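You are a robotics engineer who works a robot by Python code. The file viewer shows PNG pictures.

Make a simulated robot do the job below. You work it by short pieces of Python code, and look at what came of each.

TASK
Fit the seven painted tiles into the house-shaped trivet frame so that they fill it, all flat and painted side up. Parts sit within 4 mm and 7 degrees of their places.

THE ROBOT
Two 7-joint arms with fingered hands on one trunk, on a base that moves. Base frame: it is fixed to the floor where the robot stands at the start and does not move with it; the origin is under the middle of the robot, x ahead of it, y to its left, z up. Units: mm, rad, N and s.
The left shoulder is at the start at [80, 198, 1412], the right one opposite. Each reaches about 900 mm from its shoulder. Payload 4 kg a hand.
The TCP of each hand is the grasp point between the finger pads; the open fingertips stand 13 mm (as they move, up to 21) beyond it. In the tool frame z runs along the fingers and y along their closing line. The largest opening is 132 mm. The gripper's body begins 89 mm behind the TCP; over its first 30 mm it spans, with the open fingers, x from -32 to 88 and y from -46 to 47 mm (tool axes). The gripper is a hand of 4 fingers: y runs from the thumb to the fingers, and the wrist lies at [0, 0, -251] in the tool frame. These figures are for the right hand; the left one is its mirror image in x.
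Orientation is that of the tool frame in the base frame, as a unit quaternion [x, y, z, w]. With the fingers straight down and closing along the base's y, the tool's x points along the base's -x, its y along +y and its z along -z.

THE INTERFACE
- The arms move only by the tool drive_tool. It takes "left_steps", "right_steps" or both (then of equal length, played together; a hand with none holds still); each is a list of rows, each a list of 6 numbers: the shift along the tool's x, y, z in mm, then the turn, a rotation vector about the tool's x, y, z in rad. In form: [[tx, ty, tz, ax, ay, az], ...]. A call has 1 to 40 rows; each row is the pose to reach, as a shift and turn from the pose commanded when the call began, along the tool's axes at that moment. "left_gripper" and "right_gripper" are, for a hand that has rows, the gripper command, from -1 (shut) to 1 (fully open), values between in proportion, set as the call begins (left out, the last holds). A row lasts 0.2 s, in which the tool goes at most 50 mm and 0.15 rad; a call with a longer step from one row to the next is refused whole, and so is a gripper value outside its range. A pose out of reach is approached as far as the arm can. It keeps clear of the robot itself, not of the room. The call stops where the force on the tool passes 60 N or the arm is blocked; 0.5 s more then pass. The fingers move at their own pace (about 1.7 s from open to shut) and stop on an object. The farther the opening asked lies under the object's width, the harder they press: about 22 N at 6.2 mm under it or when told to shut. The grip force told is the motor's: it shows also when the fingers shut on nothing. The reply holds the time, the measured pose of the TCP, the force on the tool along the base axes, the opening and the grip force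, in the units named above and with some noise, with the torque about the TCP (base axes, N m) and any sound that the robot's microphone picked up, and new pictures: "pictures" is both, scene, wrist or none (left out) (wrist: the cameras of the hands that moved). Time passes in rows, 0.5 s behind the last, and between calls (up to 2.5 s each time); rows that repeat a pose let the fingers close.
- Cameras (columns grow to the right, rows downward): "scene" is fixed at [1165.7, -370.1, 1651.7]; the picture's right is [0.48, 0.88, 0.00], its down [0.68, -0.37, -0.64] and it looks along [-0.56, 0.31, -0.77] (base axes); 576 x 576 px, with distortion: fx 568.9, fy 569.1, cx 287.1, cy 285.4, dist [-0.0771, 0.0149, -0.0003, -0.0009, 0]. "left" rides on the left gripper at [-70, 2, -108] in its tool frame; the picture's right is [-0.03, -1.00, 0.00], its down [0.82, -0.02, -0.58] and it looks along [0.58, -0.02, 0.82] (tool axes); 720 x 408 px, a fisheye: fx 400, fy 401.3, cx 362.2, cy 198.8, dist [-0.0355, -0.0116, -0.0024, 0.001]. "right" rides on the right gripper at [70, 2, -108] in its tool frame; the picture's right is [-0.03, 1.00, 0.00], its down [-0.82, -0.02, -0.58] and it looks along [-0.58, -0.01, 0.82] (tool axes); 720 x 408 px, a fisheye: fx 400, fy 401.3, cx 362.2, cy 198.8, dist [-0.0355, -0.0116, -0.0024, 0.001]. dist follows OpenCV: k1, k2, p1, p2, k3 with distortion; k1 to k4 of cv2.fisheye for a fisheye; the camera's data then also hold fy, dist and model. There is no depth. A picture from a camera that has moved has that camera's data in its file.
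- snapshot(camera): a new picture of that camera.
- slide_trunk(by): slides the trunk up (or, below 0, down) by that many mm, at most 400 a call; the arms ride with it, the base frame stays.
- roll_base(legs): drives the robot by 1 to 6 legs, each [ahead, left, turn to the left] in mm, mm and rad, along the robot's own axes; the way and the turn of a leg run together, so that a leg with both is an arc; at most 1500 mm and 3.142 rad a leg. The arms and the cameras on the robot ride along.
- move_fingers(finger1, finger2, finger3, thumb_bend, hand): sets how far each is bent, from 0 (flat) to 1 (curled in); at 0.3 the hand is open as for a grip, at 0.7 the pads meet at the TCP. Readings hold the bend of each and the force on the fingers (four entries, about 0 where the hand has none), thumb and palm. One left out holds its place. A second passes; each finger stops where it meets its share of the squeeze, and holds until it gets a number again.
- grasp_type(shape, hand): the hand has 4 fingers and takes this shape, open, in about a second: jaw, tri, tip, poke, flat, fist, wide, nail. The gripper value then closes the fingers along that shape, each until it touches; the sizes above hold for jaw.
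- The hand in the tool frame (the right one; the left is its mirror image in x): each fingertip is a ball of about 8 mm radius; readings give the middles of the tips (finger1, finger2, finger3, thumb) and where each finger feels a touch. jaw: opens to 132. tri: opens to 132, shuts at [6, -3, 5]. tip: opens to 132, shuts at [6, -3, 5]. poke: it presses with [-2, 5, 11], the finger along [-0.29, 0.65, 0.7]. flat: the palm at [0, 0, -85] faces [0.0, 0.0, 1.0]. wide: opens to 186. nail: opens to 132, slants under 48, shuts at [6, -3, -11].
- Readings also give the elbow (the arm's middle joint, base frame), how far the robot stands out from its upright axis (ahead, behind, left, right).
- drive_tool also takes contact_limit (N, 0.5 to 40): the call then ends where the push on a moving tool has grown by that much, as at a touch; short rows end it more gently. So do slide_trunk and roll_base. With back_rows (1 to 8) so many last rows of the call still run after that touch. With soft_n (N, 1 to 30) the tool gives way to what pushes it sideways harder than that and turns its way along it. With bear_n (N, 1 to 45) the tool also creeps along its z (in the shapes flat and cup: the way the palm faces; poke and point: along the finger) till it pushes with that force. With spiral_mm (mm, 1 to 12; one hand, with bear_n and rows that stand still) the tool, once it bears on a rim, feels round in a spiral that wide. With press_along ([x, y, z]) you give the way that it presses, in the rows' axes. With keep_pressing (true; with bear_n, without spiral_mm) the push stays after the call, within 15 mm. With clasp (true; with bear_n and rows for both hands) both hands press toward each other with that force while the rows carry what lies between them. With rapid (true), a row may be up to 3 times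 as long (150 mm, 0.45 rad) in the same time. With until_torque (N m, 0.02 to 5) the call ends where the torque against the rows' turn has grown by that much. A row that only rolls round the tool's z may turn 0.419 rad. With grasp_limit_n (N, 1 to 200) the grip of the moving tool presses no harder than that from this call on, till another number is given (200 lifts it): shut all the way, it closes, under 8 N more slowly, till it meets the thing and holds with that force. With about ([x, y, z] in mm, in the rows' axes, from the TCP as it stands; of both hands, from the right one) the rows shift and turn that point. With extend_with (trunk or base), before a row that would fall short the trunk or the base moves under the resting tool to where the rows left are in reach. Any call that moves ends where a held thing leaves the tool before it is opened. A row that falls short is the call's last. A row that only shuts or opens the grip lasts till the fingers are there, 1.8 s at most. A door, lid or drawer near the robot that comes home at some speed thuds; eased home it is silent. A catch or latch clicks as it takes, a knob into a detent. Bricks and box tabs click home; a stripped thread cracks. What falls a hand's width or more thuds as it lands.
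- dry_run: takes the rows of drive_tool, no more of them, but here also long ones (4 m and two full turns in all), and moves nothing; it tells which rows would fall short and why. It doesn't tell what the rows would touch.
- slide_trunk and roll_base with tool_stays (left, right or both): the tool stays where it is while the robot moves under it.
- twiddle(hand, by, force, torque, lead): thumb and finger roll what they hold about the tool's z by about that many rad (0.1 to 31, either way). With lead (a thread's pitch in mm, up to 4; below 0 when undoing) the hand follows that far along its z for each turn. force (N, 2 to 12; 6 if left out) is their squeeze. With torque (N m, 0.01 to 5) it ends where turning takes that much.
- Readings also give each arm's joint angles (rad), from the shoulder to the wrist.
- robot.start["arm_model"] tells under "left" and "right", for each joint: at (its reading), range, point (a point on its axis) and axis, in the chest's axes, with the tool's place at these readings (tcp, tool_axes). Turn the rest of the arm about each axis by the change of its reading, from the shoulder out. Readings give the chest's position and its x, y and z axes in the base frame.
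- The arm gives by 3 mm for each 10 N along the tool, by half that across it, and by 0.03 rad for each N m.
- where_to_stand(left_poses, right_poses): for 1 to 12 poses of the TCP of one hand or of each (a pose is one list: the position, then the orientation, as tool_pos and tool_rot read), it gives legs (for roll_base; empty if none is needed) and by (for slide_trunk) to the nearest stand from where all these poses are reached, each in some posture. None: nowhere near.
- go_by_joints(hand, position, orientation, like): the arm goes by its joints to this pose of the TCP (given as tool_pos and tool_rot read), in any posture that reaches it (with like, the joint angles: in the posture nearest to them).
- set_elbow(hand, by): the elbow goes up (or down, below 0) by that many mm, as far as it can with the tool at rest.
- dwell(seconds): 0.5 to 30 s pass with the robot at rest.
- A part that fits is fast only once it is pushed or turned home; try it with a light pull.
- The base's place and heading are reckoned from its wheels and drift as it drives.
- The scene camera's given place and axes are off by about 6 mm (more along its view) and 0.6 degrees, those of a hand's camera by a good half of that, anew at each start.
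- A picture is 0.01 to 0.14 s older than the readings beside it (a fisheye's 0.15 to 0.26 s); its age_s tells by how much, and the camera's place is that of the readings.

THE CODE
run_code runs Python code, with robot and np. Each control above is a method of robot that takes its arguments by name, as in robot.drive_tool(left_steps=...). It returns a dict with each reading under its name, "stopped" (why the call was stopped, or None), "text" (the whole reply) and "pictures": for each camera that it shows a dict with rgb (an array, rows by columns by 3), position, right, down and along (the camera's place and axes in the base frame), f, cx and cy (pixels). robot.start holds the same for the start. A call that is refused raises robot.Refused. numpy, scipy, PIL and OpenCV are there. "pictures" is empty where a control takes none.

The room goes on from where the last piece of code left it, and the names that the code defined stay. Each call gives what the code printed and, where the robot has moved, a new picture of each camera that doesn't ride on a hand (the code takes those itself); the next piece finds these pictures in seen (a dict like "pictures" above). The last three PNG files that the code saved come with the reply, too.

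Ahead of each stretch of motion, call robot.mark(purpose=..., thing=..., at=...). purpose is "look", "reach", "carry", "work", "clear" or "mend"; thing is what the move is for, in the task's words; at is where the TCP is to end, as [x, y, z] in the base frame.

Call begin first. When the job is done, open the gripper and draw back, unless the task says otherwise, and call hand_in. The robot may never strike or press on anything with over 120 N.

Request:
begin()

```text
The code runs in /workdir/runs/start0.
time: 0.0
left_tool_pos: [306.3, 84.6, 1072.2]
left_tool_rot: [0.0, 1.0, 0.0, 0.0]
left_contact_force: [-0.2, 0.3, -0.3]
left_ft_torque: [0.01, 0.0, -0.01]
left_width: 131.8
left_gripper_force: 0.1
left_shape: jaw
left_bend: [0.3, 0.3, 0.3, 0.3]
left_finger forces: [0.0, 0.0, 0.0, 0.0, 0.0, 0.0]
left_fingertips: [[-17.8, 73.9, 5.4], [18.4, 74.1, 5.0], [18.3, -74.4, 5.1], [-17.5, -74.5, 5.1]]
left_joint angles: [-0.463, -1.122, 1.66, 1.524, 1.847, 2.861, -2.403]
left_elbow: [49.4, 210.1, 1212.8]
right_tool_pos: [359.9, -146.3, 1046.5]
right_tool_rot: [0.0, 1.0, 0.0, 0.001]
right_contact_force: [0.8, 0.9, -0.1]
right_ft_torque: [-0.04, -0.01, 0.01]
right_width: 131.8
right_gripper_force: 0.0
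right_shape: jaw
right_bend: [0.3, 0.3, 0.3, 0.3]
right_finger forces: [0.0, 0.0, 0.0, 0.0, 0.0, 0.0]
right_fingertips: [[18.1, 74.4, 4.9], [-17.5, 74.0, 5.2], [-18.7, -74.7, 4.5], [18.4, -74.3, 5.7]]
right_joint angles: [-0.182, -0.878, 1.491, 1.443, 1.873, 2.833, 0.483]
right_elbow: [77.7, -200.4, 1189.3]
trunk travel left (down, up): [-821.0, 19.0]
robot x, y, heading: [-2.4, -2.1, 0.004]
stands out: [419.0, 275.0, 340.0, 283.0]
chest position: [0.5, -1.2, 1411.1]
chest axes: [[1.0, 0.0, -0.0007], [0.0, 1.0, 0.0], [0.0007, 0.0, 1.0]]
at 0 s; pictures: scene
```

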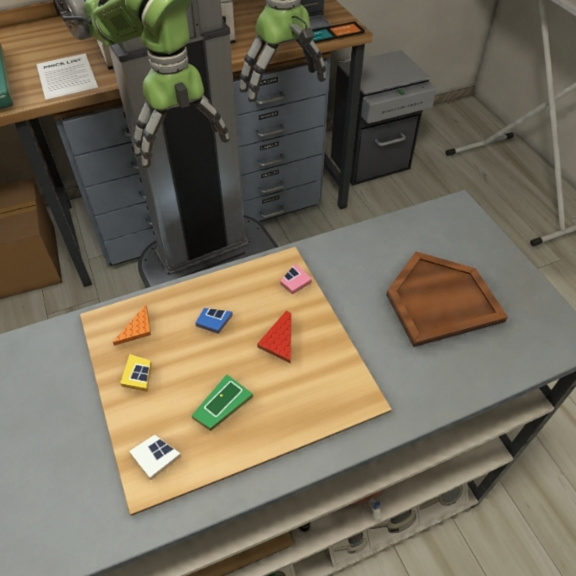

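```python
import numpy as np, cv2, pickle
from PIL import Image
print(robot.start.keys())
S=robot.snapshot(camera='scene')
print(S.keys()); print(S['text'])
p=S['pictures']['scene']
print({k:v for k,v in p.items() if k!='rgb'})
Image.fromarray(p['rgb']).resize((1728,1728),Image.LANCZOS).save('scene3.png')
L=robot.snapshot(camera='left')['pictures']['left']; R=robot.snapshot(camera='right')['pictures']['right']
print({k:v for k,v in L.items() if k!='rgb'})
print({k:v for k,v in R.items() if k!='rgb'})
Image.fromarray(L['rgb']).resize((1440,816),Image.LANCZOS).save('l.png')
Image.fromarray(R['rgb']).resize((1440,816),Image.LANCZOS).save('r.png')
print(robot.start['arm_model'])
```

```text
dict_keys(['stopped', 'text', 'time', 'left_tool_pos', 'left_tool_rot', 'left_contact_force', 'left_ft_torque', 'left_width', 'left_gripper_force', 'left_shape', 'left_bend', 'left_finger forces', 'left_fingertips', 'left_joint angles', 'left_elbow', 'right_tool_pos', 'right_tool_rot', 'right_contact_force', 'right_ft_torque', 'right_width', 'right_gripper_force', 'right_shape', 'right_bend', 'right_finger forces', 'right_fingertips', 'right_joint angles', 'right_elbow', 'trunk travel left (down, up)', 'robot x, y, heading', 'stands out', 'chest position', 'chest axes', 'pictures', 'arm_model'])
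dict_keys(['stopped', 'text', 'taken', 'pictures'])
taken
{'position': array([1165.7, -370.1, 1651.7]), 'right': array([0.4811, 0.8767, 0.    ]), 'down': array([ 0.6761, -0.371 , -0.6366]), 'along': array([-0.5581,  0.3062, -0.7712]), 'f': 568.9, 'cx': 287.1, 'cy': 285.4, 'fy': 569.1, 'dist': array([-0.0771,  0.0149, -0.0003, -0.0009,  0.    ]), 'model': 'radial', 'age_s': 0.08}
{'position': array([ 377.7,   87.3, 1180.8]), 'right': array([ 0.0257, -0.9997,  0.    ]), 'down': array([-0.8168, -0.021 ,  0.5765]), 'along': array([-0.5763, -0.0148, -0.8171]), 'f': 400.0, 'cx': 362.2, 'cy': 198.8, 'fy': 401.3, 'dist': array([-0.0355, -0.0116, -0.0024,  0.001 ]), 'model': 'fisheye', 'age_s': 0.16}
{'position': array([ 290.1, -143.9, 1154. ]), 'right': array([0.0258, 0.9997, 0.0016]), 'down': array([ 0.816 , -0.022 ,  0.5776]), 'along': array([ 0.5774, -0.0137, -0.8163]), 'f': 400.0, 'cx': 362.2, 'cy': 198.8, 'fy': 401.3, 'dist': array([-0.0355, -0.0116, -0.0024,  0.001 ]), 'model': 'fisheye', 'age_s': 0.212}
{'left': {'at': [-0.46199, -1.12242, 1.65998, 1.52402, 1.84708, 2.8599, -2.40349], 'range': [[-1.8675, 1.8675], [-1.15192, 2.16421], [-0.45379, 1.65806], [0.03491, 2.56563], [-2.86234, 2.86234], [-2.86234, 2.86234], [-3.00197, 3.00197]], 'point': [[79.0, 197.6, 100.2], [79.0, 197.6, 0.2], [-56.4, 265.1, -72.7], [48.4, 212.9, -198.4], [140.7, 167.0, -184.1], [304.4, 85.4, -86.2], [304.5, 85.3, -156.2]], 'axis': [[-0.0007, 0.0, 1.0], [-0.4458, -0.8951, -0.0003], [-0.4458, -0.8951, -0.0003], [-0.4458, -0.8951, -0.0003], [-0.7892, 0.3931, -0.4718], [-0.6414, 0.5831, 0.4986], [-0.0018, 0.0007, 1.0]], 'slides': [False, False, False, False, False, False, False], 'tcp': [304.8, 85.2, -337.6], 'tool_axes': [[-1.0, 0.0001, -0.0018], [0.0001, 1.0, -0.0007], [0.0018, -0.0007, -1.0]]},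 'right': {'at': [-0.18099, -0.8786, 1.48981, 1.44286, 1.87309, 2.83249, 0.48328], 'range': [[-1.8675, 1.8675], [-1.15192, 2.16421], [-0.45379, 1.65806], [0.03491, 2.56563], [-2.86234, 2.86234], [-2.86234, 2.86234], [-3.00197, 3.00197]], 'point': [[79.0, -197.5, 100.2], [79.0, -197.5, 0.2], [-48.1, -220.8, -107.1], [75.8, -198.1, -223.8], [177.3, -179.5, -210.3], [358.0, -146.4, -113.8], [358.1, -146.4, -183.8]], 'axis': [[0.0007, 0.0, -1.0], [0.18, -0.9837, 0.0002], [0.18, -0.9837, 0.0002], [0.18, -0.9837, 0.0002], [0.8707, 0.1594, 0.4652], [0.7674, 0.4025, -0.4991], [0.0012, 0.0004, -1.0]], 'slides': [False, False, False, False, False, False, False], 'tcp': [358.3, -146.3, -365.1], 'tool_axes': [[-1.0, 0.0002, -0.0012], [0.0002, 1.0, 0.0004], [0.0012, 0.0004, -1.0]]}}
at 0 s; pictures: scene3.png, l.png, r.png
```

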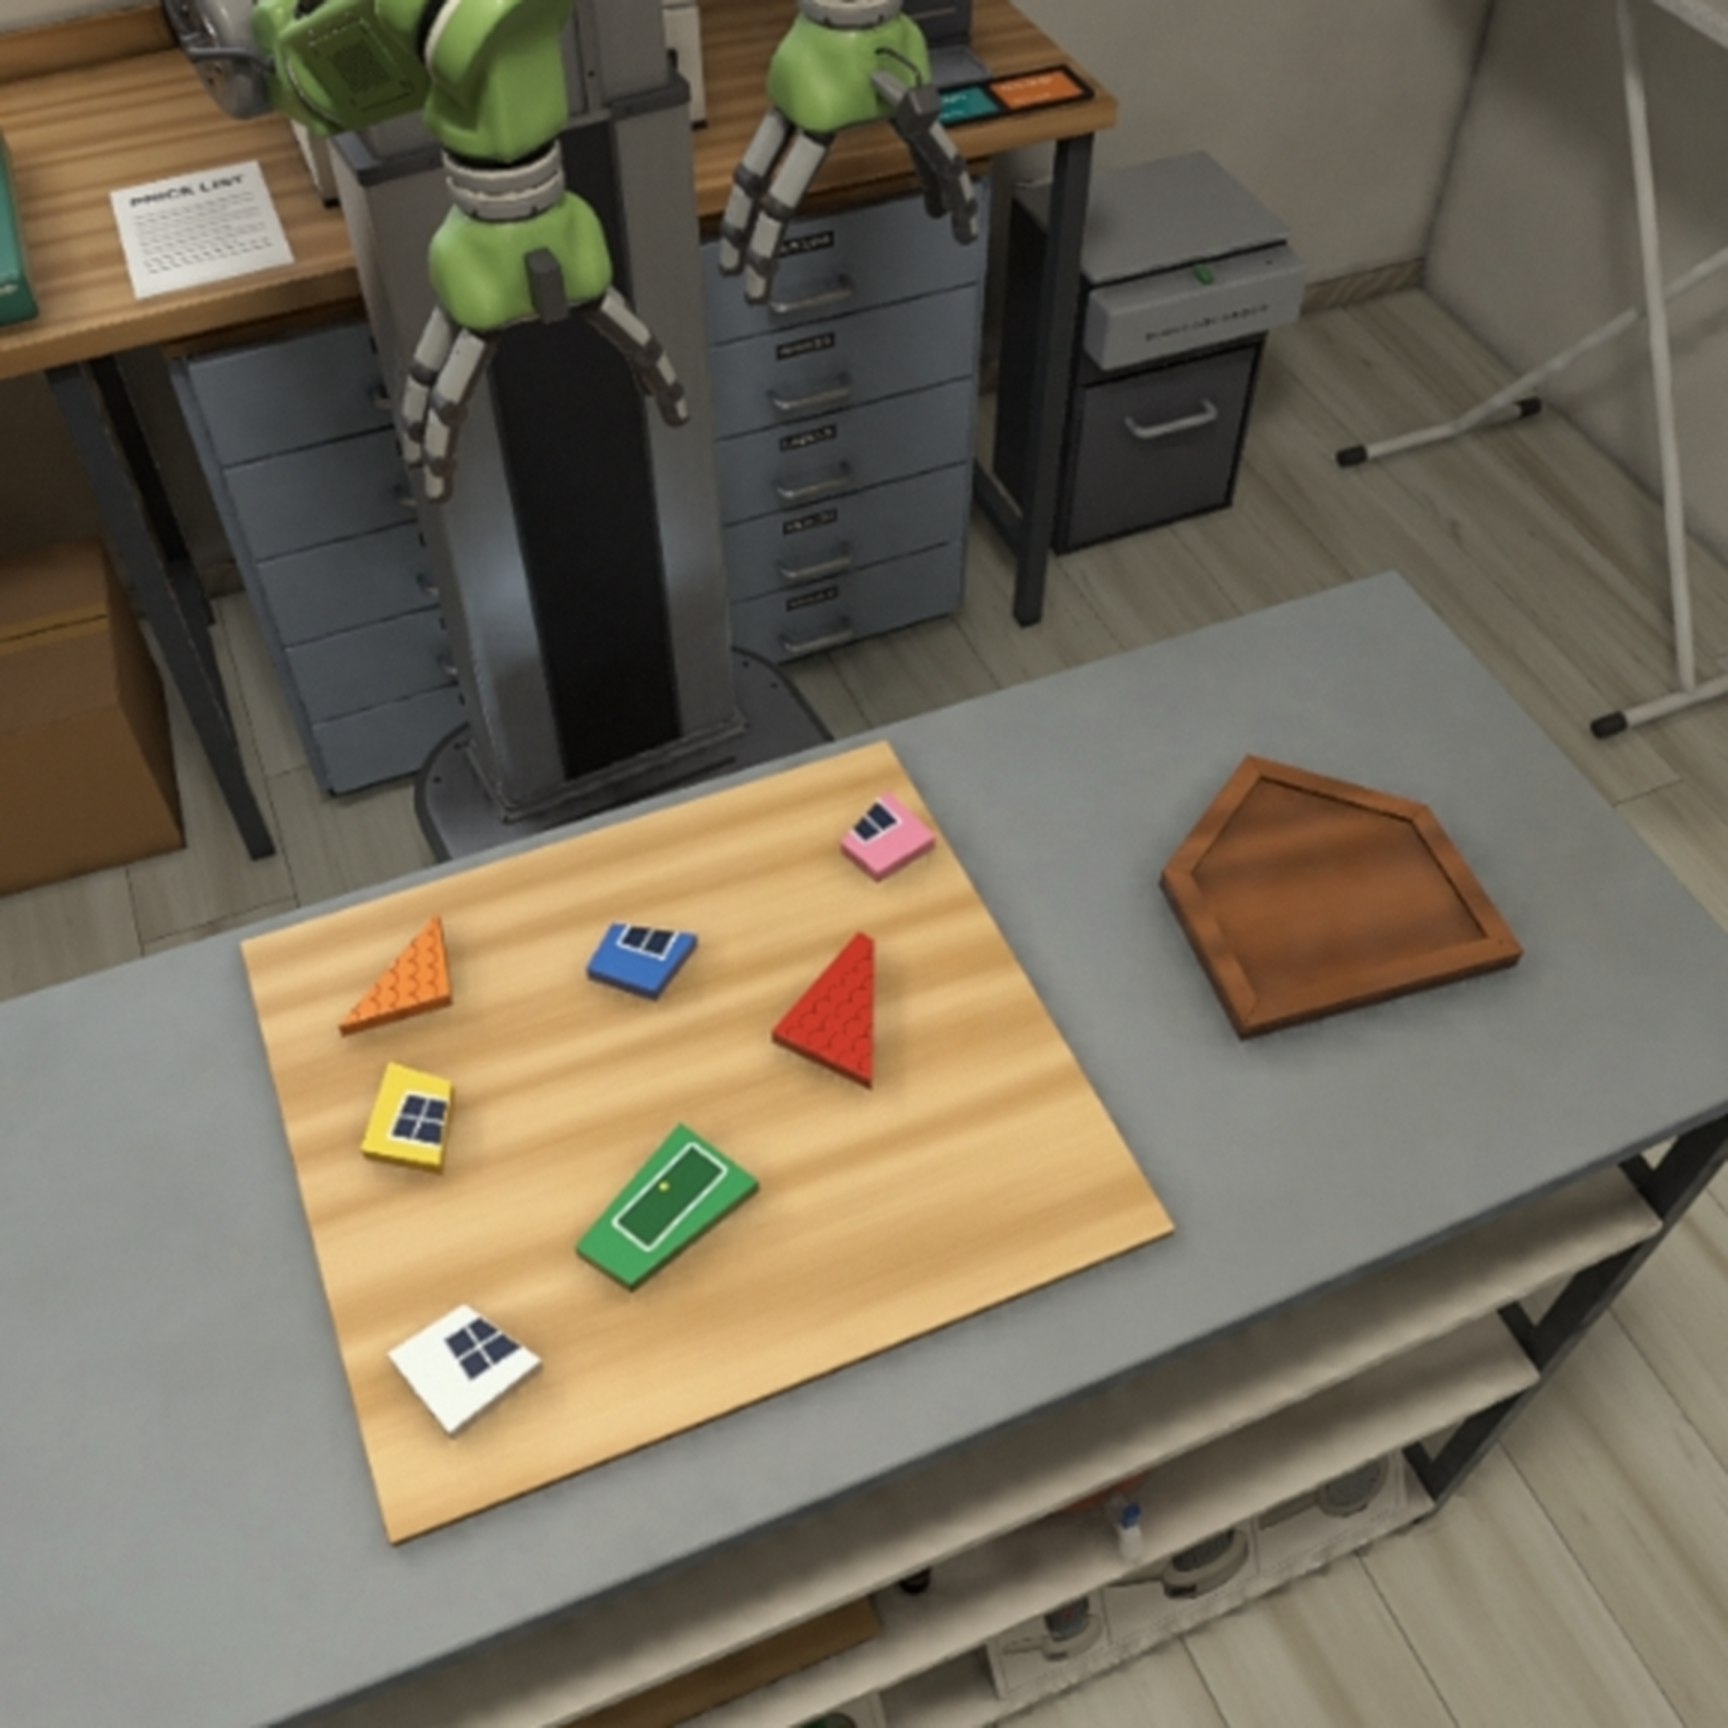

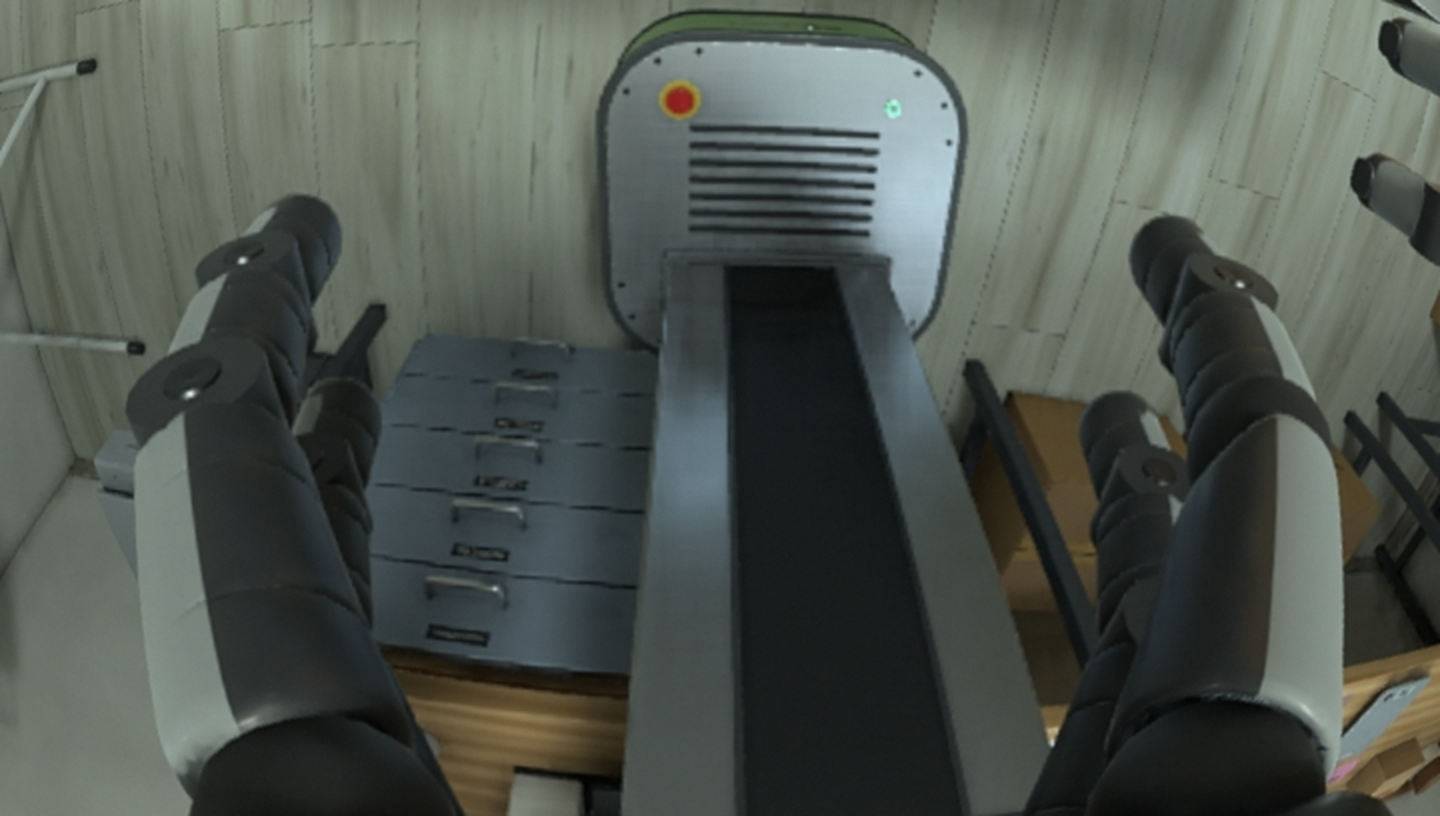

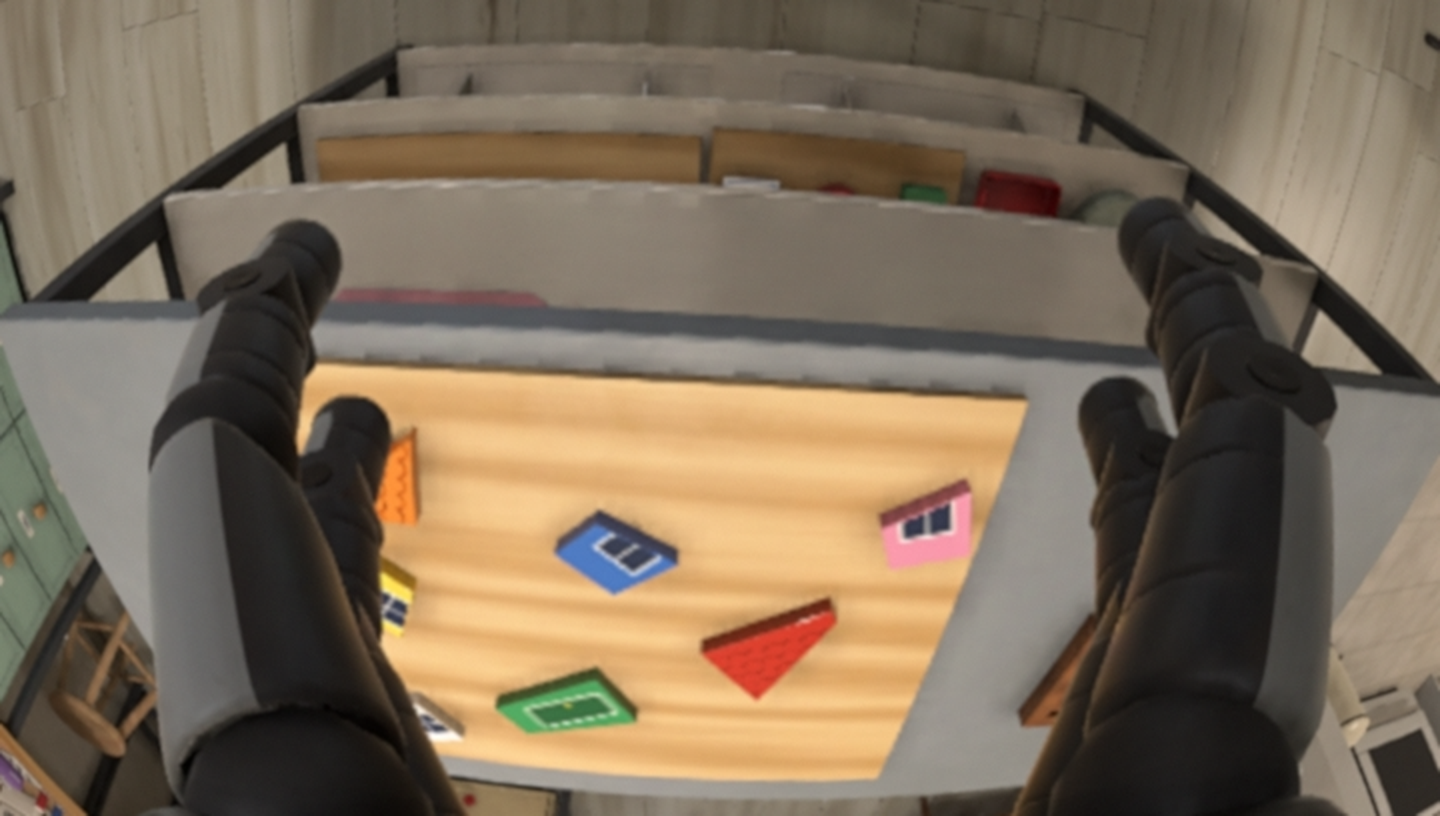

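```python
lib = r'''
import numpy as np, cv2
from PIL import Image
from scipy.spatial.transform import Rotation as Rot
def K(p): return np.array([[p['f'],0,p['cx']],[0,p['fy'],p['cy']],[0,0,1.]])
def Rc(p):
    M=np.array([p['right'],p['down'],p['along']],float).T
    u,s,vt=np.linalg.svd(M); return u@vt
def rays(p,uv):
    uv=np.asarray(uv,float).reshape(-1,1,2)
    if p['model']=='fisheye': n=cv2.fisheye.undistortPoints(uv,K(p),np.array(p['dist'],float)[:4])
    else: n=cv2.undistortPointsIter(uv,K(p),np.array(p['dist'],float),None,None,(3,50,1e-9))
    n=n.reshape(-1,2); d=np.c_[n,np.ones(len(n))]@Rc(p).T
    return d/np.linalg.norm(d,axis=1)[:,None]
def proj(p,X):
    X=np.asarray(X,float).reshape(-1,3); c=(X-p['position'])@Rc(p)
    D=np.array(p['dist'],float)
    if p['model']=='fisheye':
        r=np.hypot(c[:,0],c[:,1])+1e-12; th=np.arctan2(r,c[:,2]); t2=th*th
        td=th*(1+D[0]*t2+D[1]*t2**2+D[2]*t2**3+D[3]*t2**4)
        return np.c_[p['f']*td*c[:,0]/r+p['cx'],p['fy']*td*c[:,1]/r+p['cy']]
    x=c[:,0]/c[:,2]; y=c[:,1]/c[:,2]; r2=x*x+y*y
    k=1+D[0]*r2+D[1]*r2*r2+D[4]*r2**3
    xd=x*k+2*D[2]*x*y+D[3]*(r2+2*x*x); yd=y*k+D[2]*(r2+2*y*y)+2*D[3]*x*y
    return np.c_[p['f']*xd+p['cx'],p['fy']*yd+p['cy']]
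def onz(p,uv,z):
    d=rays(p,uv); t=(z-p['position'][2])/d[:,2]
    return p['position']+d*t[:,None]
def tri(obs):
    A=np.zeros((3,3)); b=np.zeros(3); ds=[]
    for p,uv in obs:
        d=rays(p,uv)[0]; M=np.eye(3)-np.outer(d,d); A+=M; b+=M@p['position']; ds.append(M)
    X=np.linalg.solve(A,b)
    return X,[np.linalg.norm(M@(X-p['position'])) for M,(p,uv) in zip(ds,obs)]
def ortho(p,z,x0,x1,y0,y1,s=3,img=None):
    # robot's view: picture up = +x, picture right = -y ; s px per mm
    xs=x1-(np.arange(int((x1-x0)*s))+.5)/s; ys=y1-(np.arange(int((y1-y0)*s))+.5)/s
    Y,X=np.meshgrid(ys,xs)
    uv=proj(p,np.c_[X.ravel(),Y.ravel(),np.full(X.size,z)]).astype(np.float32)
    im=p['rgb'] if img is None else img
    return cv2.remap(im.astype(np.float32),uv[:,0].reshape(X.shape),uv[:,1].reshape(X.shape),cv2.INTER_CUBIC).clip(0,255).astype(np.uint8)
def crop(p,u0,v0,u1,v1,s):
    im=p['rgb'][v0:v1,u0:u1].astype(np.float32)
    return cv2.resize(im,None,fx=s,fy=s,interpolation=cv2.INTER_CUBIC).clip(0,255).astype(np.uint8)
def save(im,n): Image.fromarray(np.asarray(im).clip(0,255).astype(np.uint8)).save(n)
'''
open('lib.py','w').write(lib); exec(lib)
def avg(cam,n=8):
    ps=[robot.snapshot(camera=cam)['pictures'][cam] for i in range(n)]
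    q=dict(ps[0]); q['rgb']=np.mean([a['rgb'].astype(np.float32) for a in ps],0)
    for k in ['position','right','down','along']: q[k]=np.mean([a[k] for a in ps],0)
    q['sd']=np.std([a['rgb'].astype(np.float32) for a in ps],0).mean()
    q['possd']=np.std([a['position'] for a in ps],0)
    return q
S0=avg('scene',12); R0=avg('right',12)
print(S0['sd'],R0['sd'],R0['possd'])
pts={'board near left':((887/3,741/3),(1027/2,397/2)),'board far left':((1173/3,1227/3),(880/2,778/2)),
 'red':((773/3,1035/3),(702/2,652/2)),'red2':((871/3,1080/3),(757/2,699/2)),'green':((758/3,1184/3),(636/2,720/2)),'orange':((437/3,915/3),(415/2,432/2))}
for k,(a,b) in pts.items():
    print(k,tri([(S0,np.array(a)-.33),(R0,np.array(b)-.25)]))
save(crop(S0,90,240,330,490,6),'a.png'); save(crop(S0,370,230,530,360,9),'b.png')
```

```text
0.71636 5.569012 [5.68434189e-14 2.84217094e-14 0.00000000e+00]
board near left (array([509.64285039,   4.16878274, 850.21416667]), [np.float64(4.279067633210254), np.float64(4.279067633210265)])
board far left (array([883.1174559 , -32.14829367, 854.08497205]), [np.float64(0.3818145071654769), np.float64(0.38181450716544674)])
red (array([ 682.9343078 , -164.52653452,  863.55626864]), [np.float64(2.954543455425589), np.float64(2.9545434554256755)])
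red2 (array([ 735.32847236, -131.39447041,  864.77901126]), [np.float64(2.7233226886916904), np.float64(2.7233226886916313)])
green (array([ 761.90833343, -213.33551373,  864.47424575]), [np.float64(2.984730058668891), np.float64(2.984730058668844)])
orange (array([ 512.49584122, -298.1768869 ,  862.97779   ]), [np.float64(2.1543421976196484), np.float64(2.154342197619638)])
at 0 s; pictures: a.png, b.png
```

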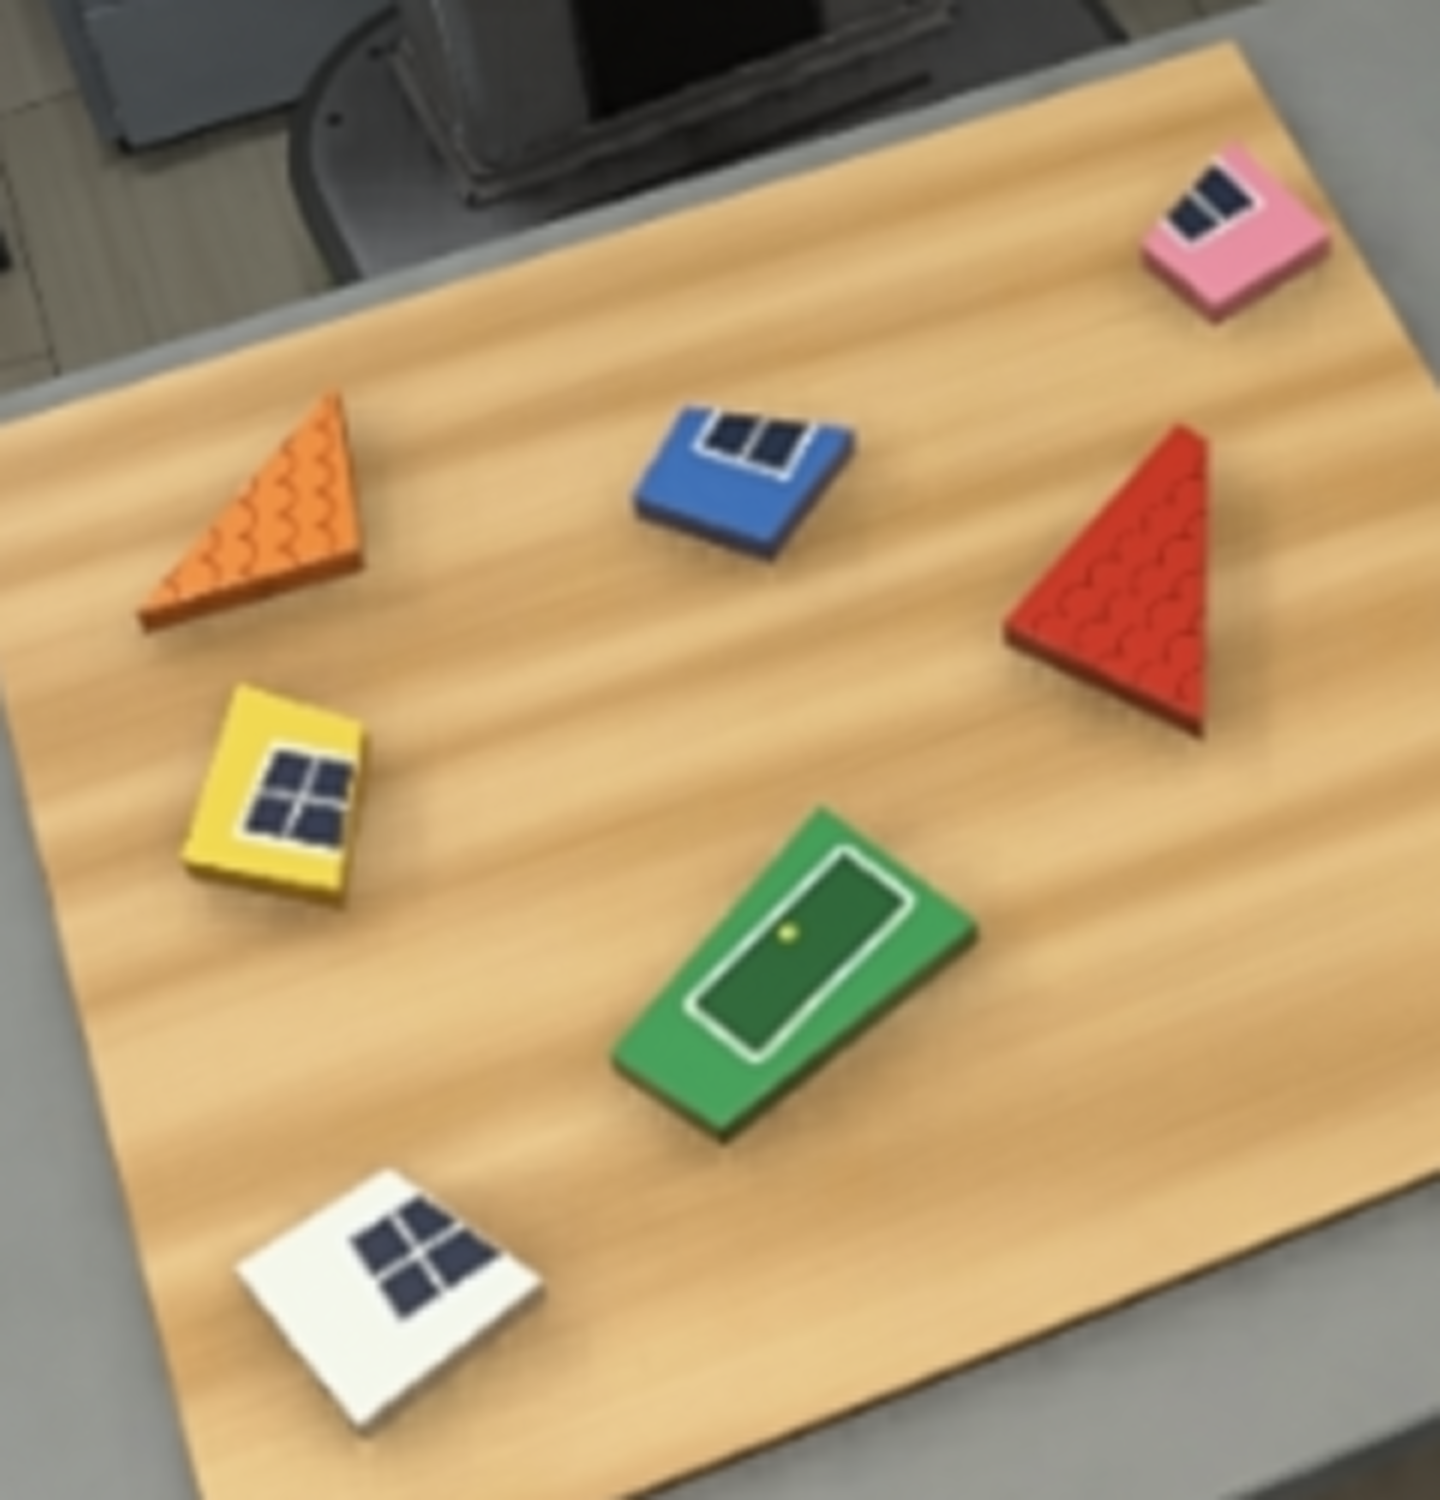

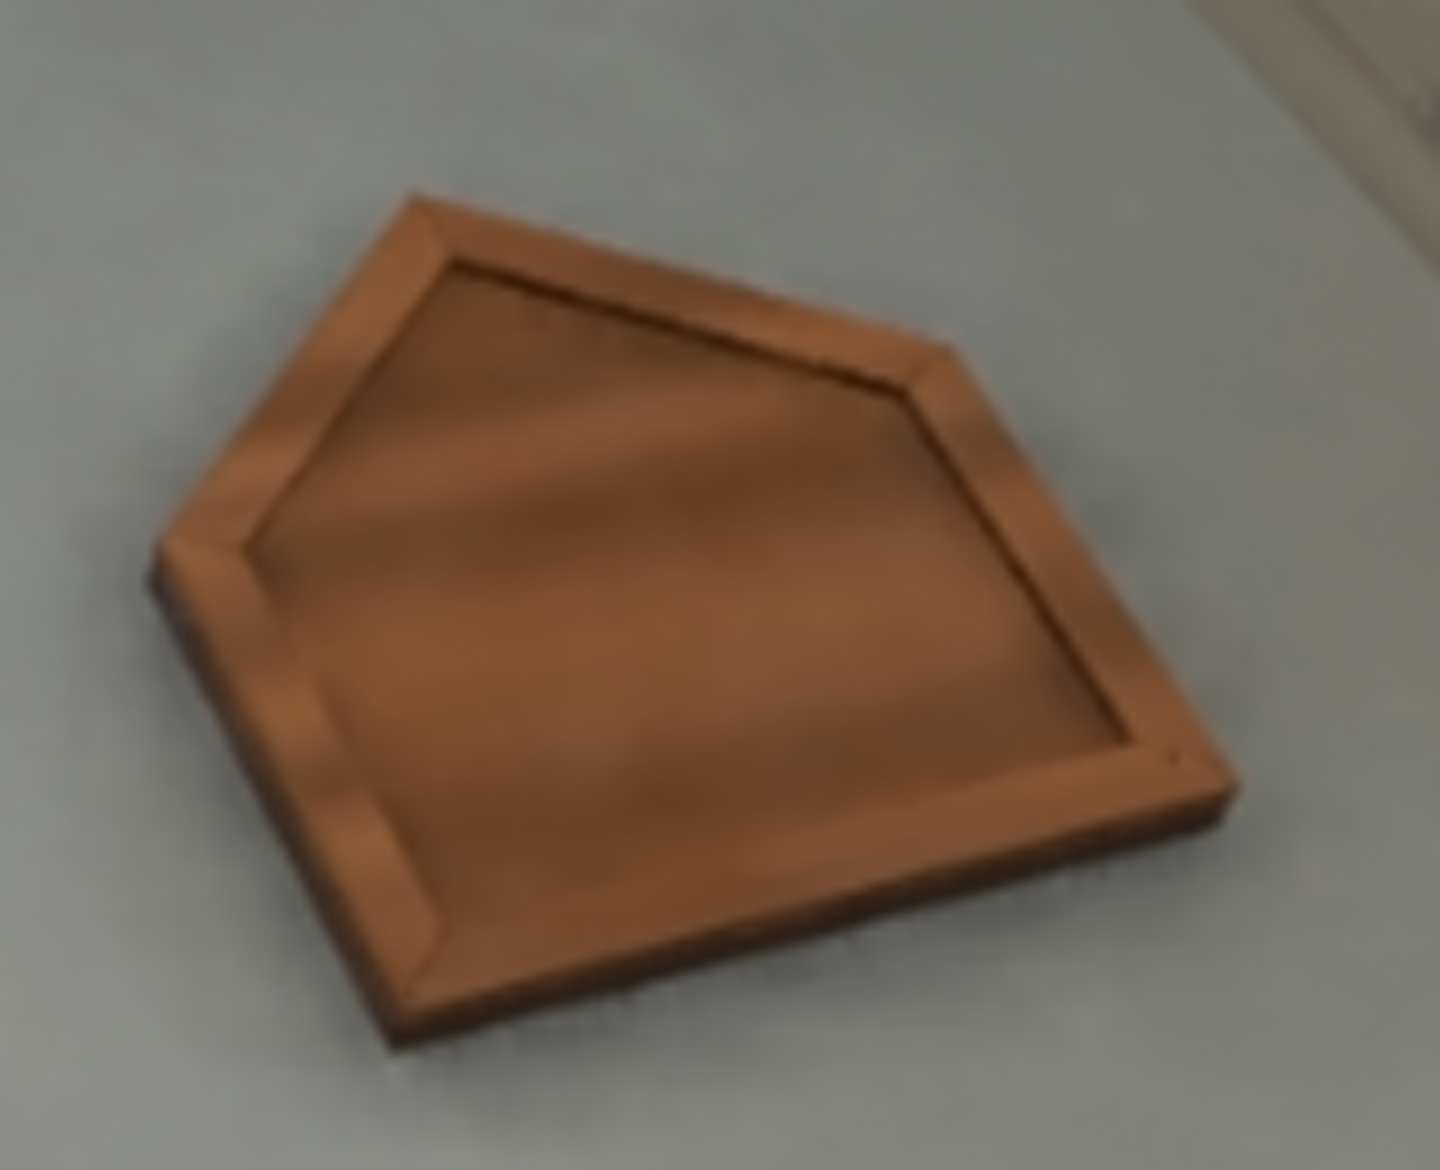

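```python
def grid(im,x0,x1,y0,y1,s,step=50):
    im=im.copy()
    for x in range(int(np.ceil(x0/step))*step,int(x1),step):
        v=int((x1-x)*s); cv2.line(im,(0,v),(12,v),(0,0,0),1); cv2.putText(im,str(x),(14,v+4),0,0.45,(0,0,0),1)
    for y in range(int(np.ceil(y0/step))*step,int(y1),step):
        u=int((y1-y)*s); cv2.line(im,(u,0),(u,12),(0,0,0),1); cv2.putText(im,str(y),(u-14,26),0,0.45,(0,0,0),1)
    return im
b=(480,920,-450,340)
save(grid(ortho(S0,863,*b,s=2.2),*b,2.2),'a.png')
save(grid(ortho(R0,863,*b,s=2.2),*b,2.2),'b.png')
```

```text
at 0 s; pictures: a.png, b.png
```

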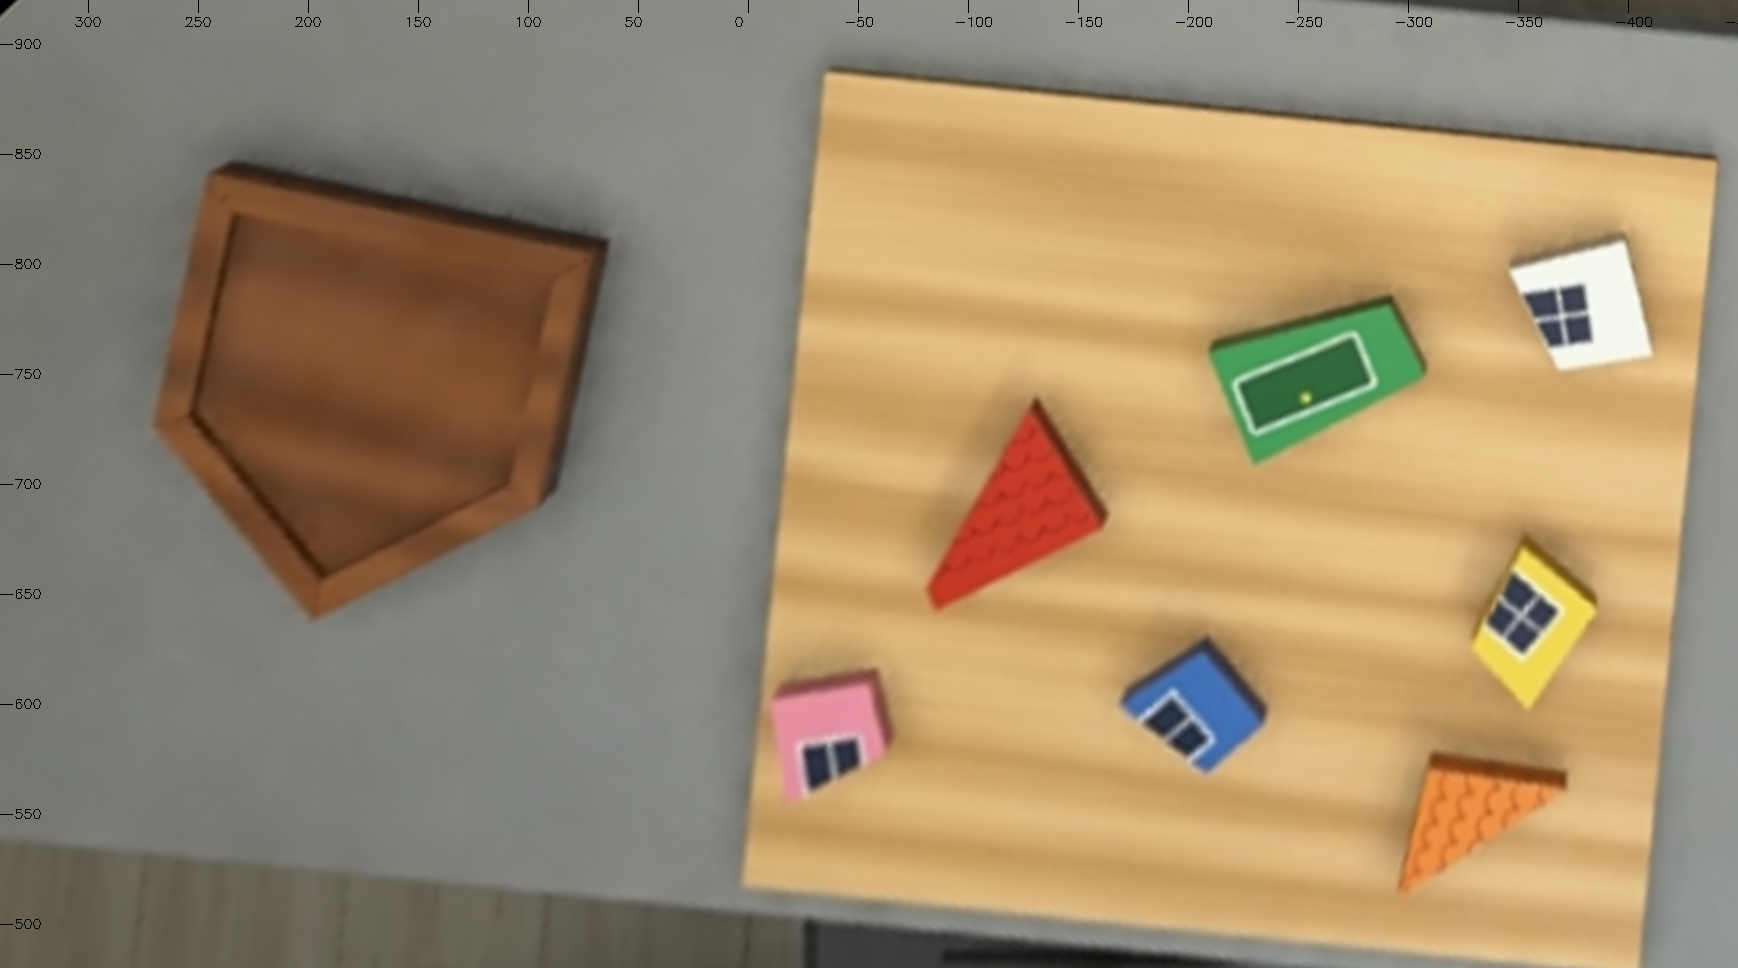

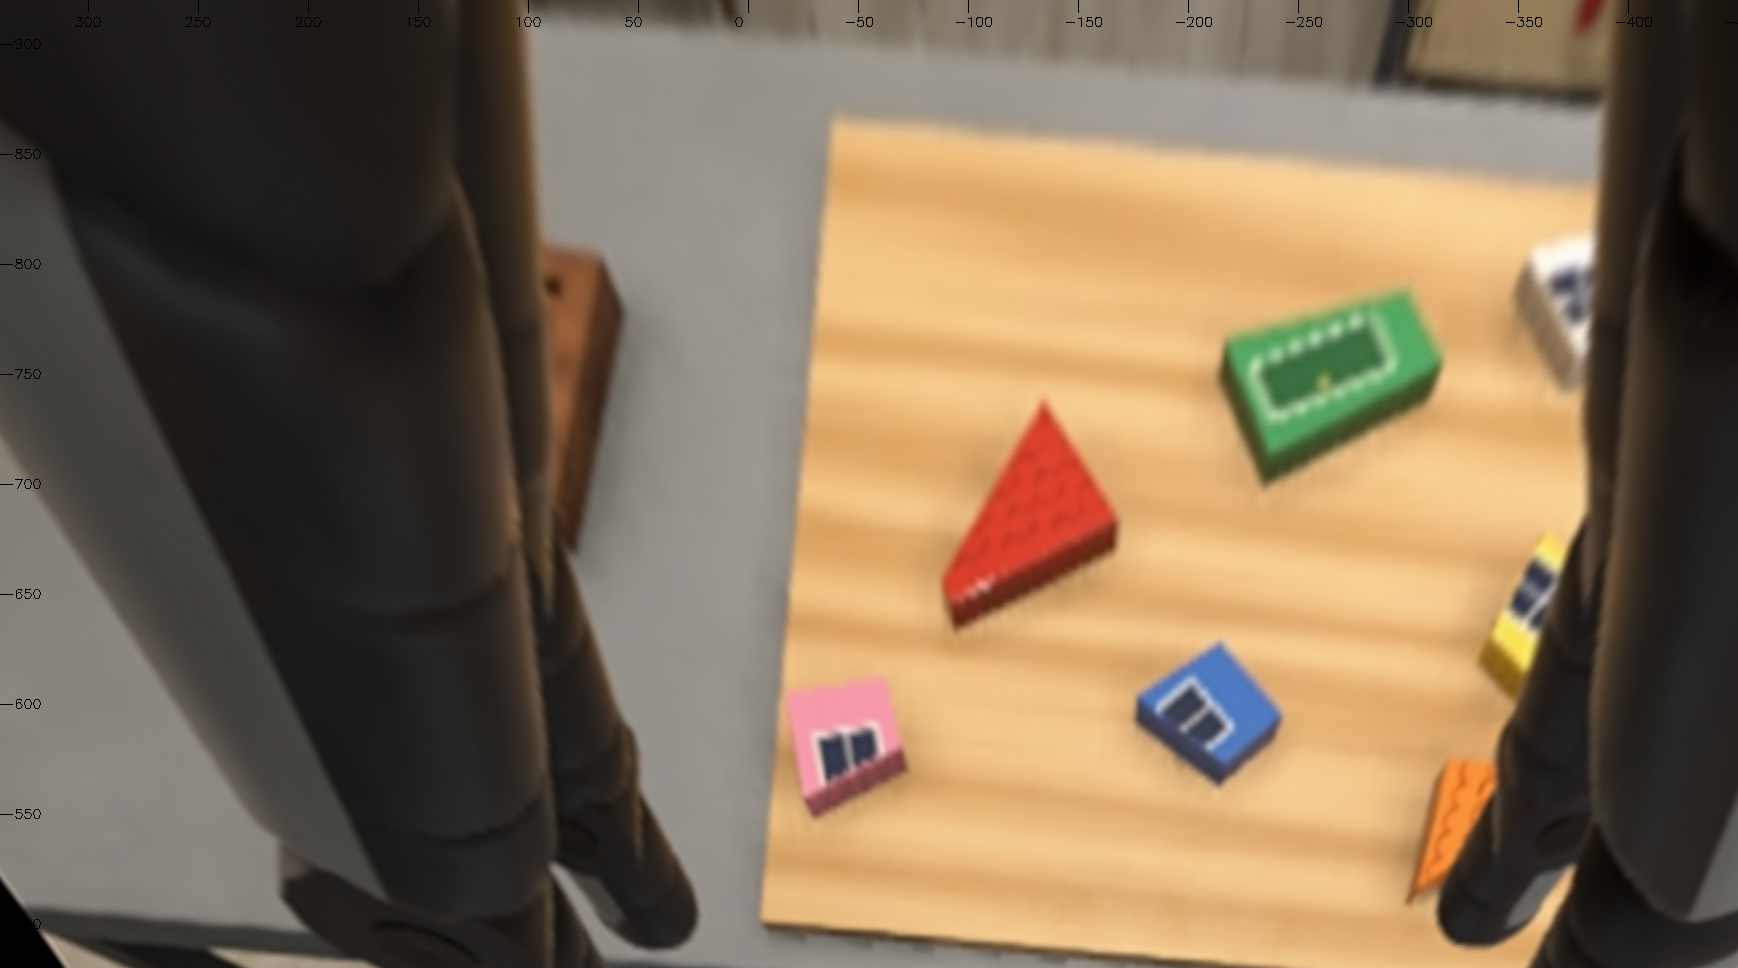

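```python
def o2w(uv): uv=np.array(uv,float); return np.c_[920-(uv[:,1]+.5)/2.2,340-(uv[:,0]+.5)/2.2]
T0={'red':[(1034,403),(1105,522),(936,610),(926,591)],
'green':[(1211,351),(1388,303),(1425,373),(1256,464)],
'white':[(1510,270),(1623,241),(1651,355),(1560,370)],
'yellow':[(1522,546),(1594,611),(1528,708),(1472,648)],
'orange':[(1429,768),(1564,787),(1400,894)],
'blue':[(1120,705),(1201,652),(1262,724),(1205,773)],
'pink':[(772,700),(870,685),(887,757),(786,802)]}
def area(P): return .5*np.sum(P[:,0]*np.roll(P[:,1],-1)-P[:,1]*np.roll(P[:,0],-1))
def ccw(P): return P if area(P)>0 else P[::-1].copy()
T0={k:ccw(o2w(v)) for k,v in T0.items()}
def desc(P):
    e=np.roll(P,-1,0)-P; L=np.linalg.norm(e,axis=1); a=np.arctan2(e[:,1],e[:,0])
    ang=180-np.degrees((a-np.roll(a,1))%(2*np.pi))
    return 'len '+str(L.round(1))+' ang '+str(ang.round(1))
for k,P in T0.items(): print(k,P.round(1).tolist(),desc(P),round(area(P)))
ims=[]
for k,P in T0.items():
    c=(P.max(0)+P.min(0))/2; b=(c[0]-55,c[0]+55,c[1]-55,c[1]+55); im=ortho(S0,863,*b,s=4)[:438,:438].copy()
    for q in P: cv2.circle(im,(int((b[3]-q[1])*4),int((b[1]-q[0])*4)),2,(0,255,255),-1)
    ims.append(im)
ims.append(ims[0]*0)
save(np.vstack([np.hstack(ims[:4]),np.hstack(ims[4:])]),'a.png')
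b=(620,860,50,290); im=ortho(S0,863,*b,s=6).astype(float); save(grid(((im-20)*2).clip(0,255).astype(np.uint8),*b,6,20),'b.png')
```

```text
red [[651.1, -81.1], [642.5, -85.7], [682.5, -162.5], [736.6, -130.2]] len [ 9.8 86.6 63.  98.6] ang [122.4  90.3  86.7  60.7] 3129
green [[708.9, -231.1], [750.2, -308.0], [782.0, -291.1], [760.2, -210.7]] len [87.2 36.  83.4 55.3] ang [ 83.4  90.4 102.7  83.5] 3859
white [[751.6, -369.3], [758.4, -410.7], [810.2, -398.0], [797.0, -346.6]] len [41.9 53.4 53.  50.8] ang [107.2  85.6  89.4  77.8] 2432
yellow [[625.2, -329.3], [598.0, -354.8], [642.0, -384.8], [671.6, -352.0]] len [37.3 53.3 44.1 51.6] ang [110.9  77.3  97.8  74. ] 2065
orange [[513.4, -296.6], [562.0, -371.1], [570.7, -309.8]] len [89.  62.  58.8] ang [43.9 41.1 95. ] 1814
blue [[568.4, -208.0], [590.7, -233.9], [623.4, -206.1], [599.3, -169.3]] len [34.2 42.9 44.  49.5] ang [100.7  90.4  97.1  71.9] 1767
pink [[555.2, -17.5], [575.7, -63.4], [608.4, -55.7], [601.6, -11.1]] len [50.3 33.6 45.1 46.8] ang [ 73.8 100.7  94.6  90.9] 1885
at 0 s; pictures: a.png, b.png
```

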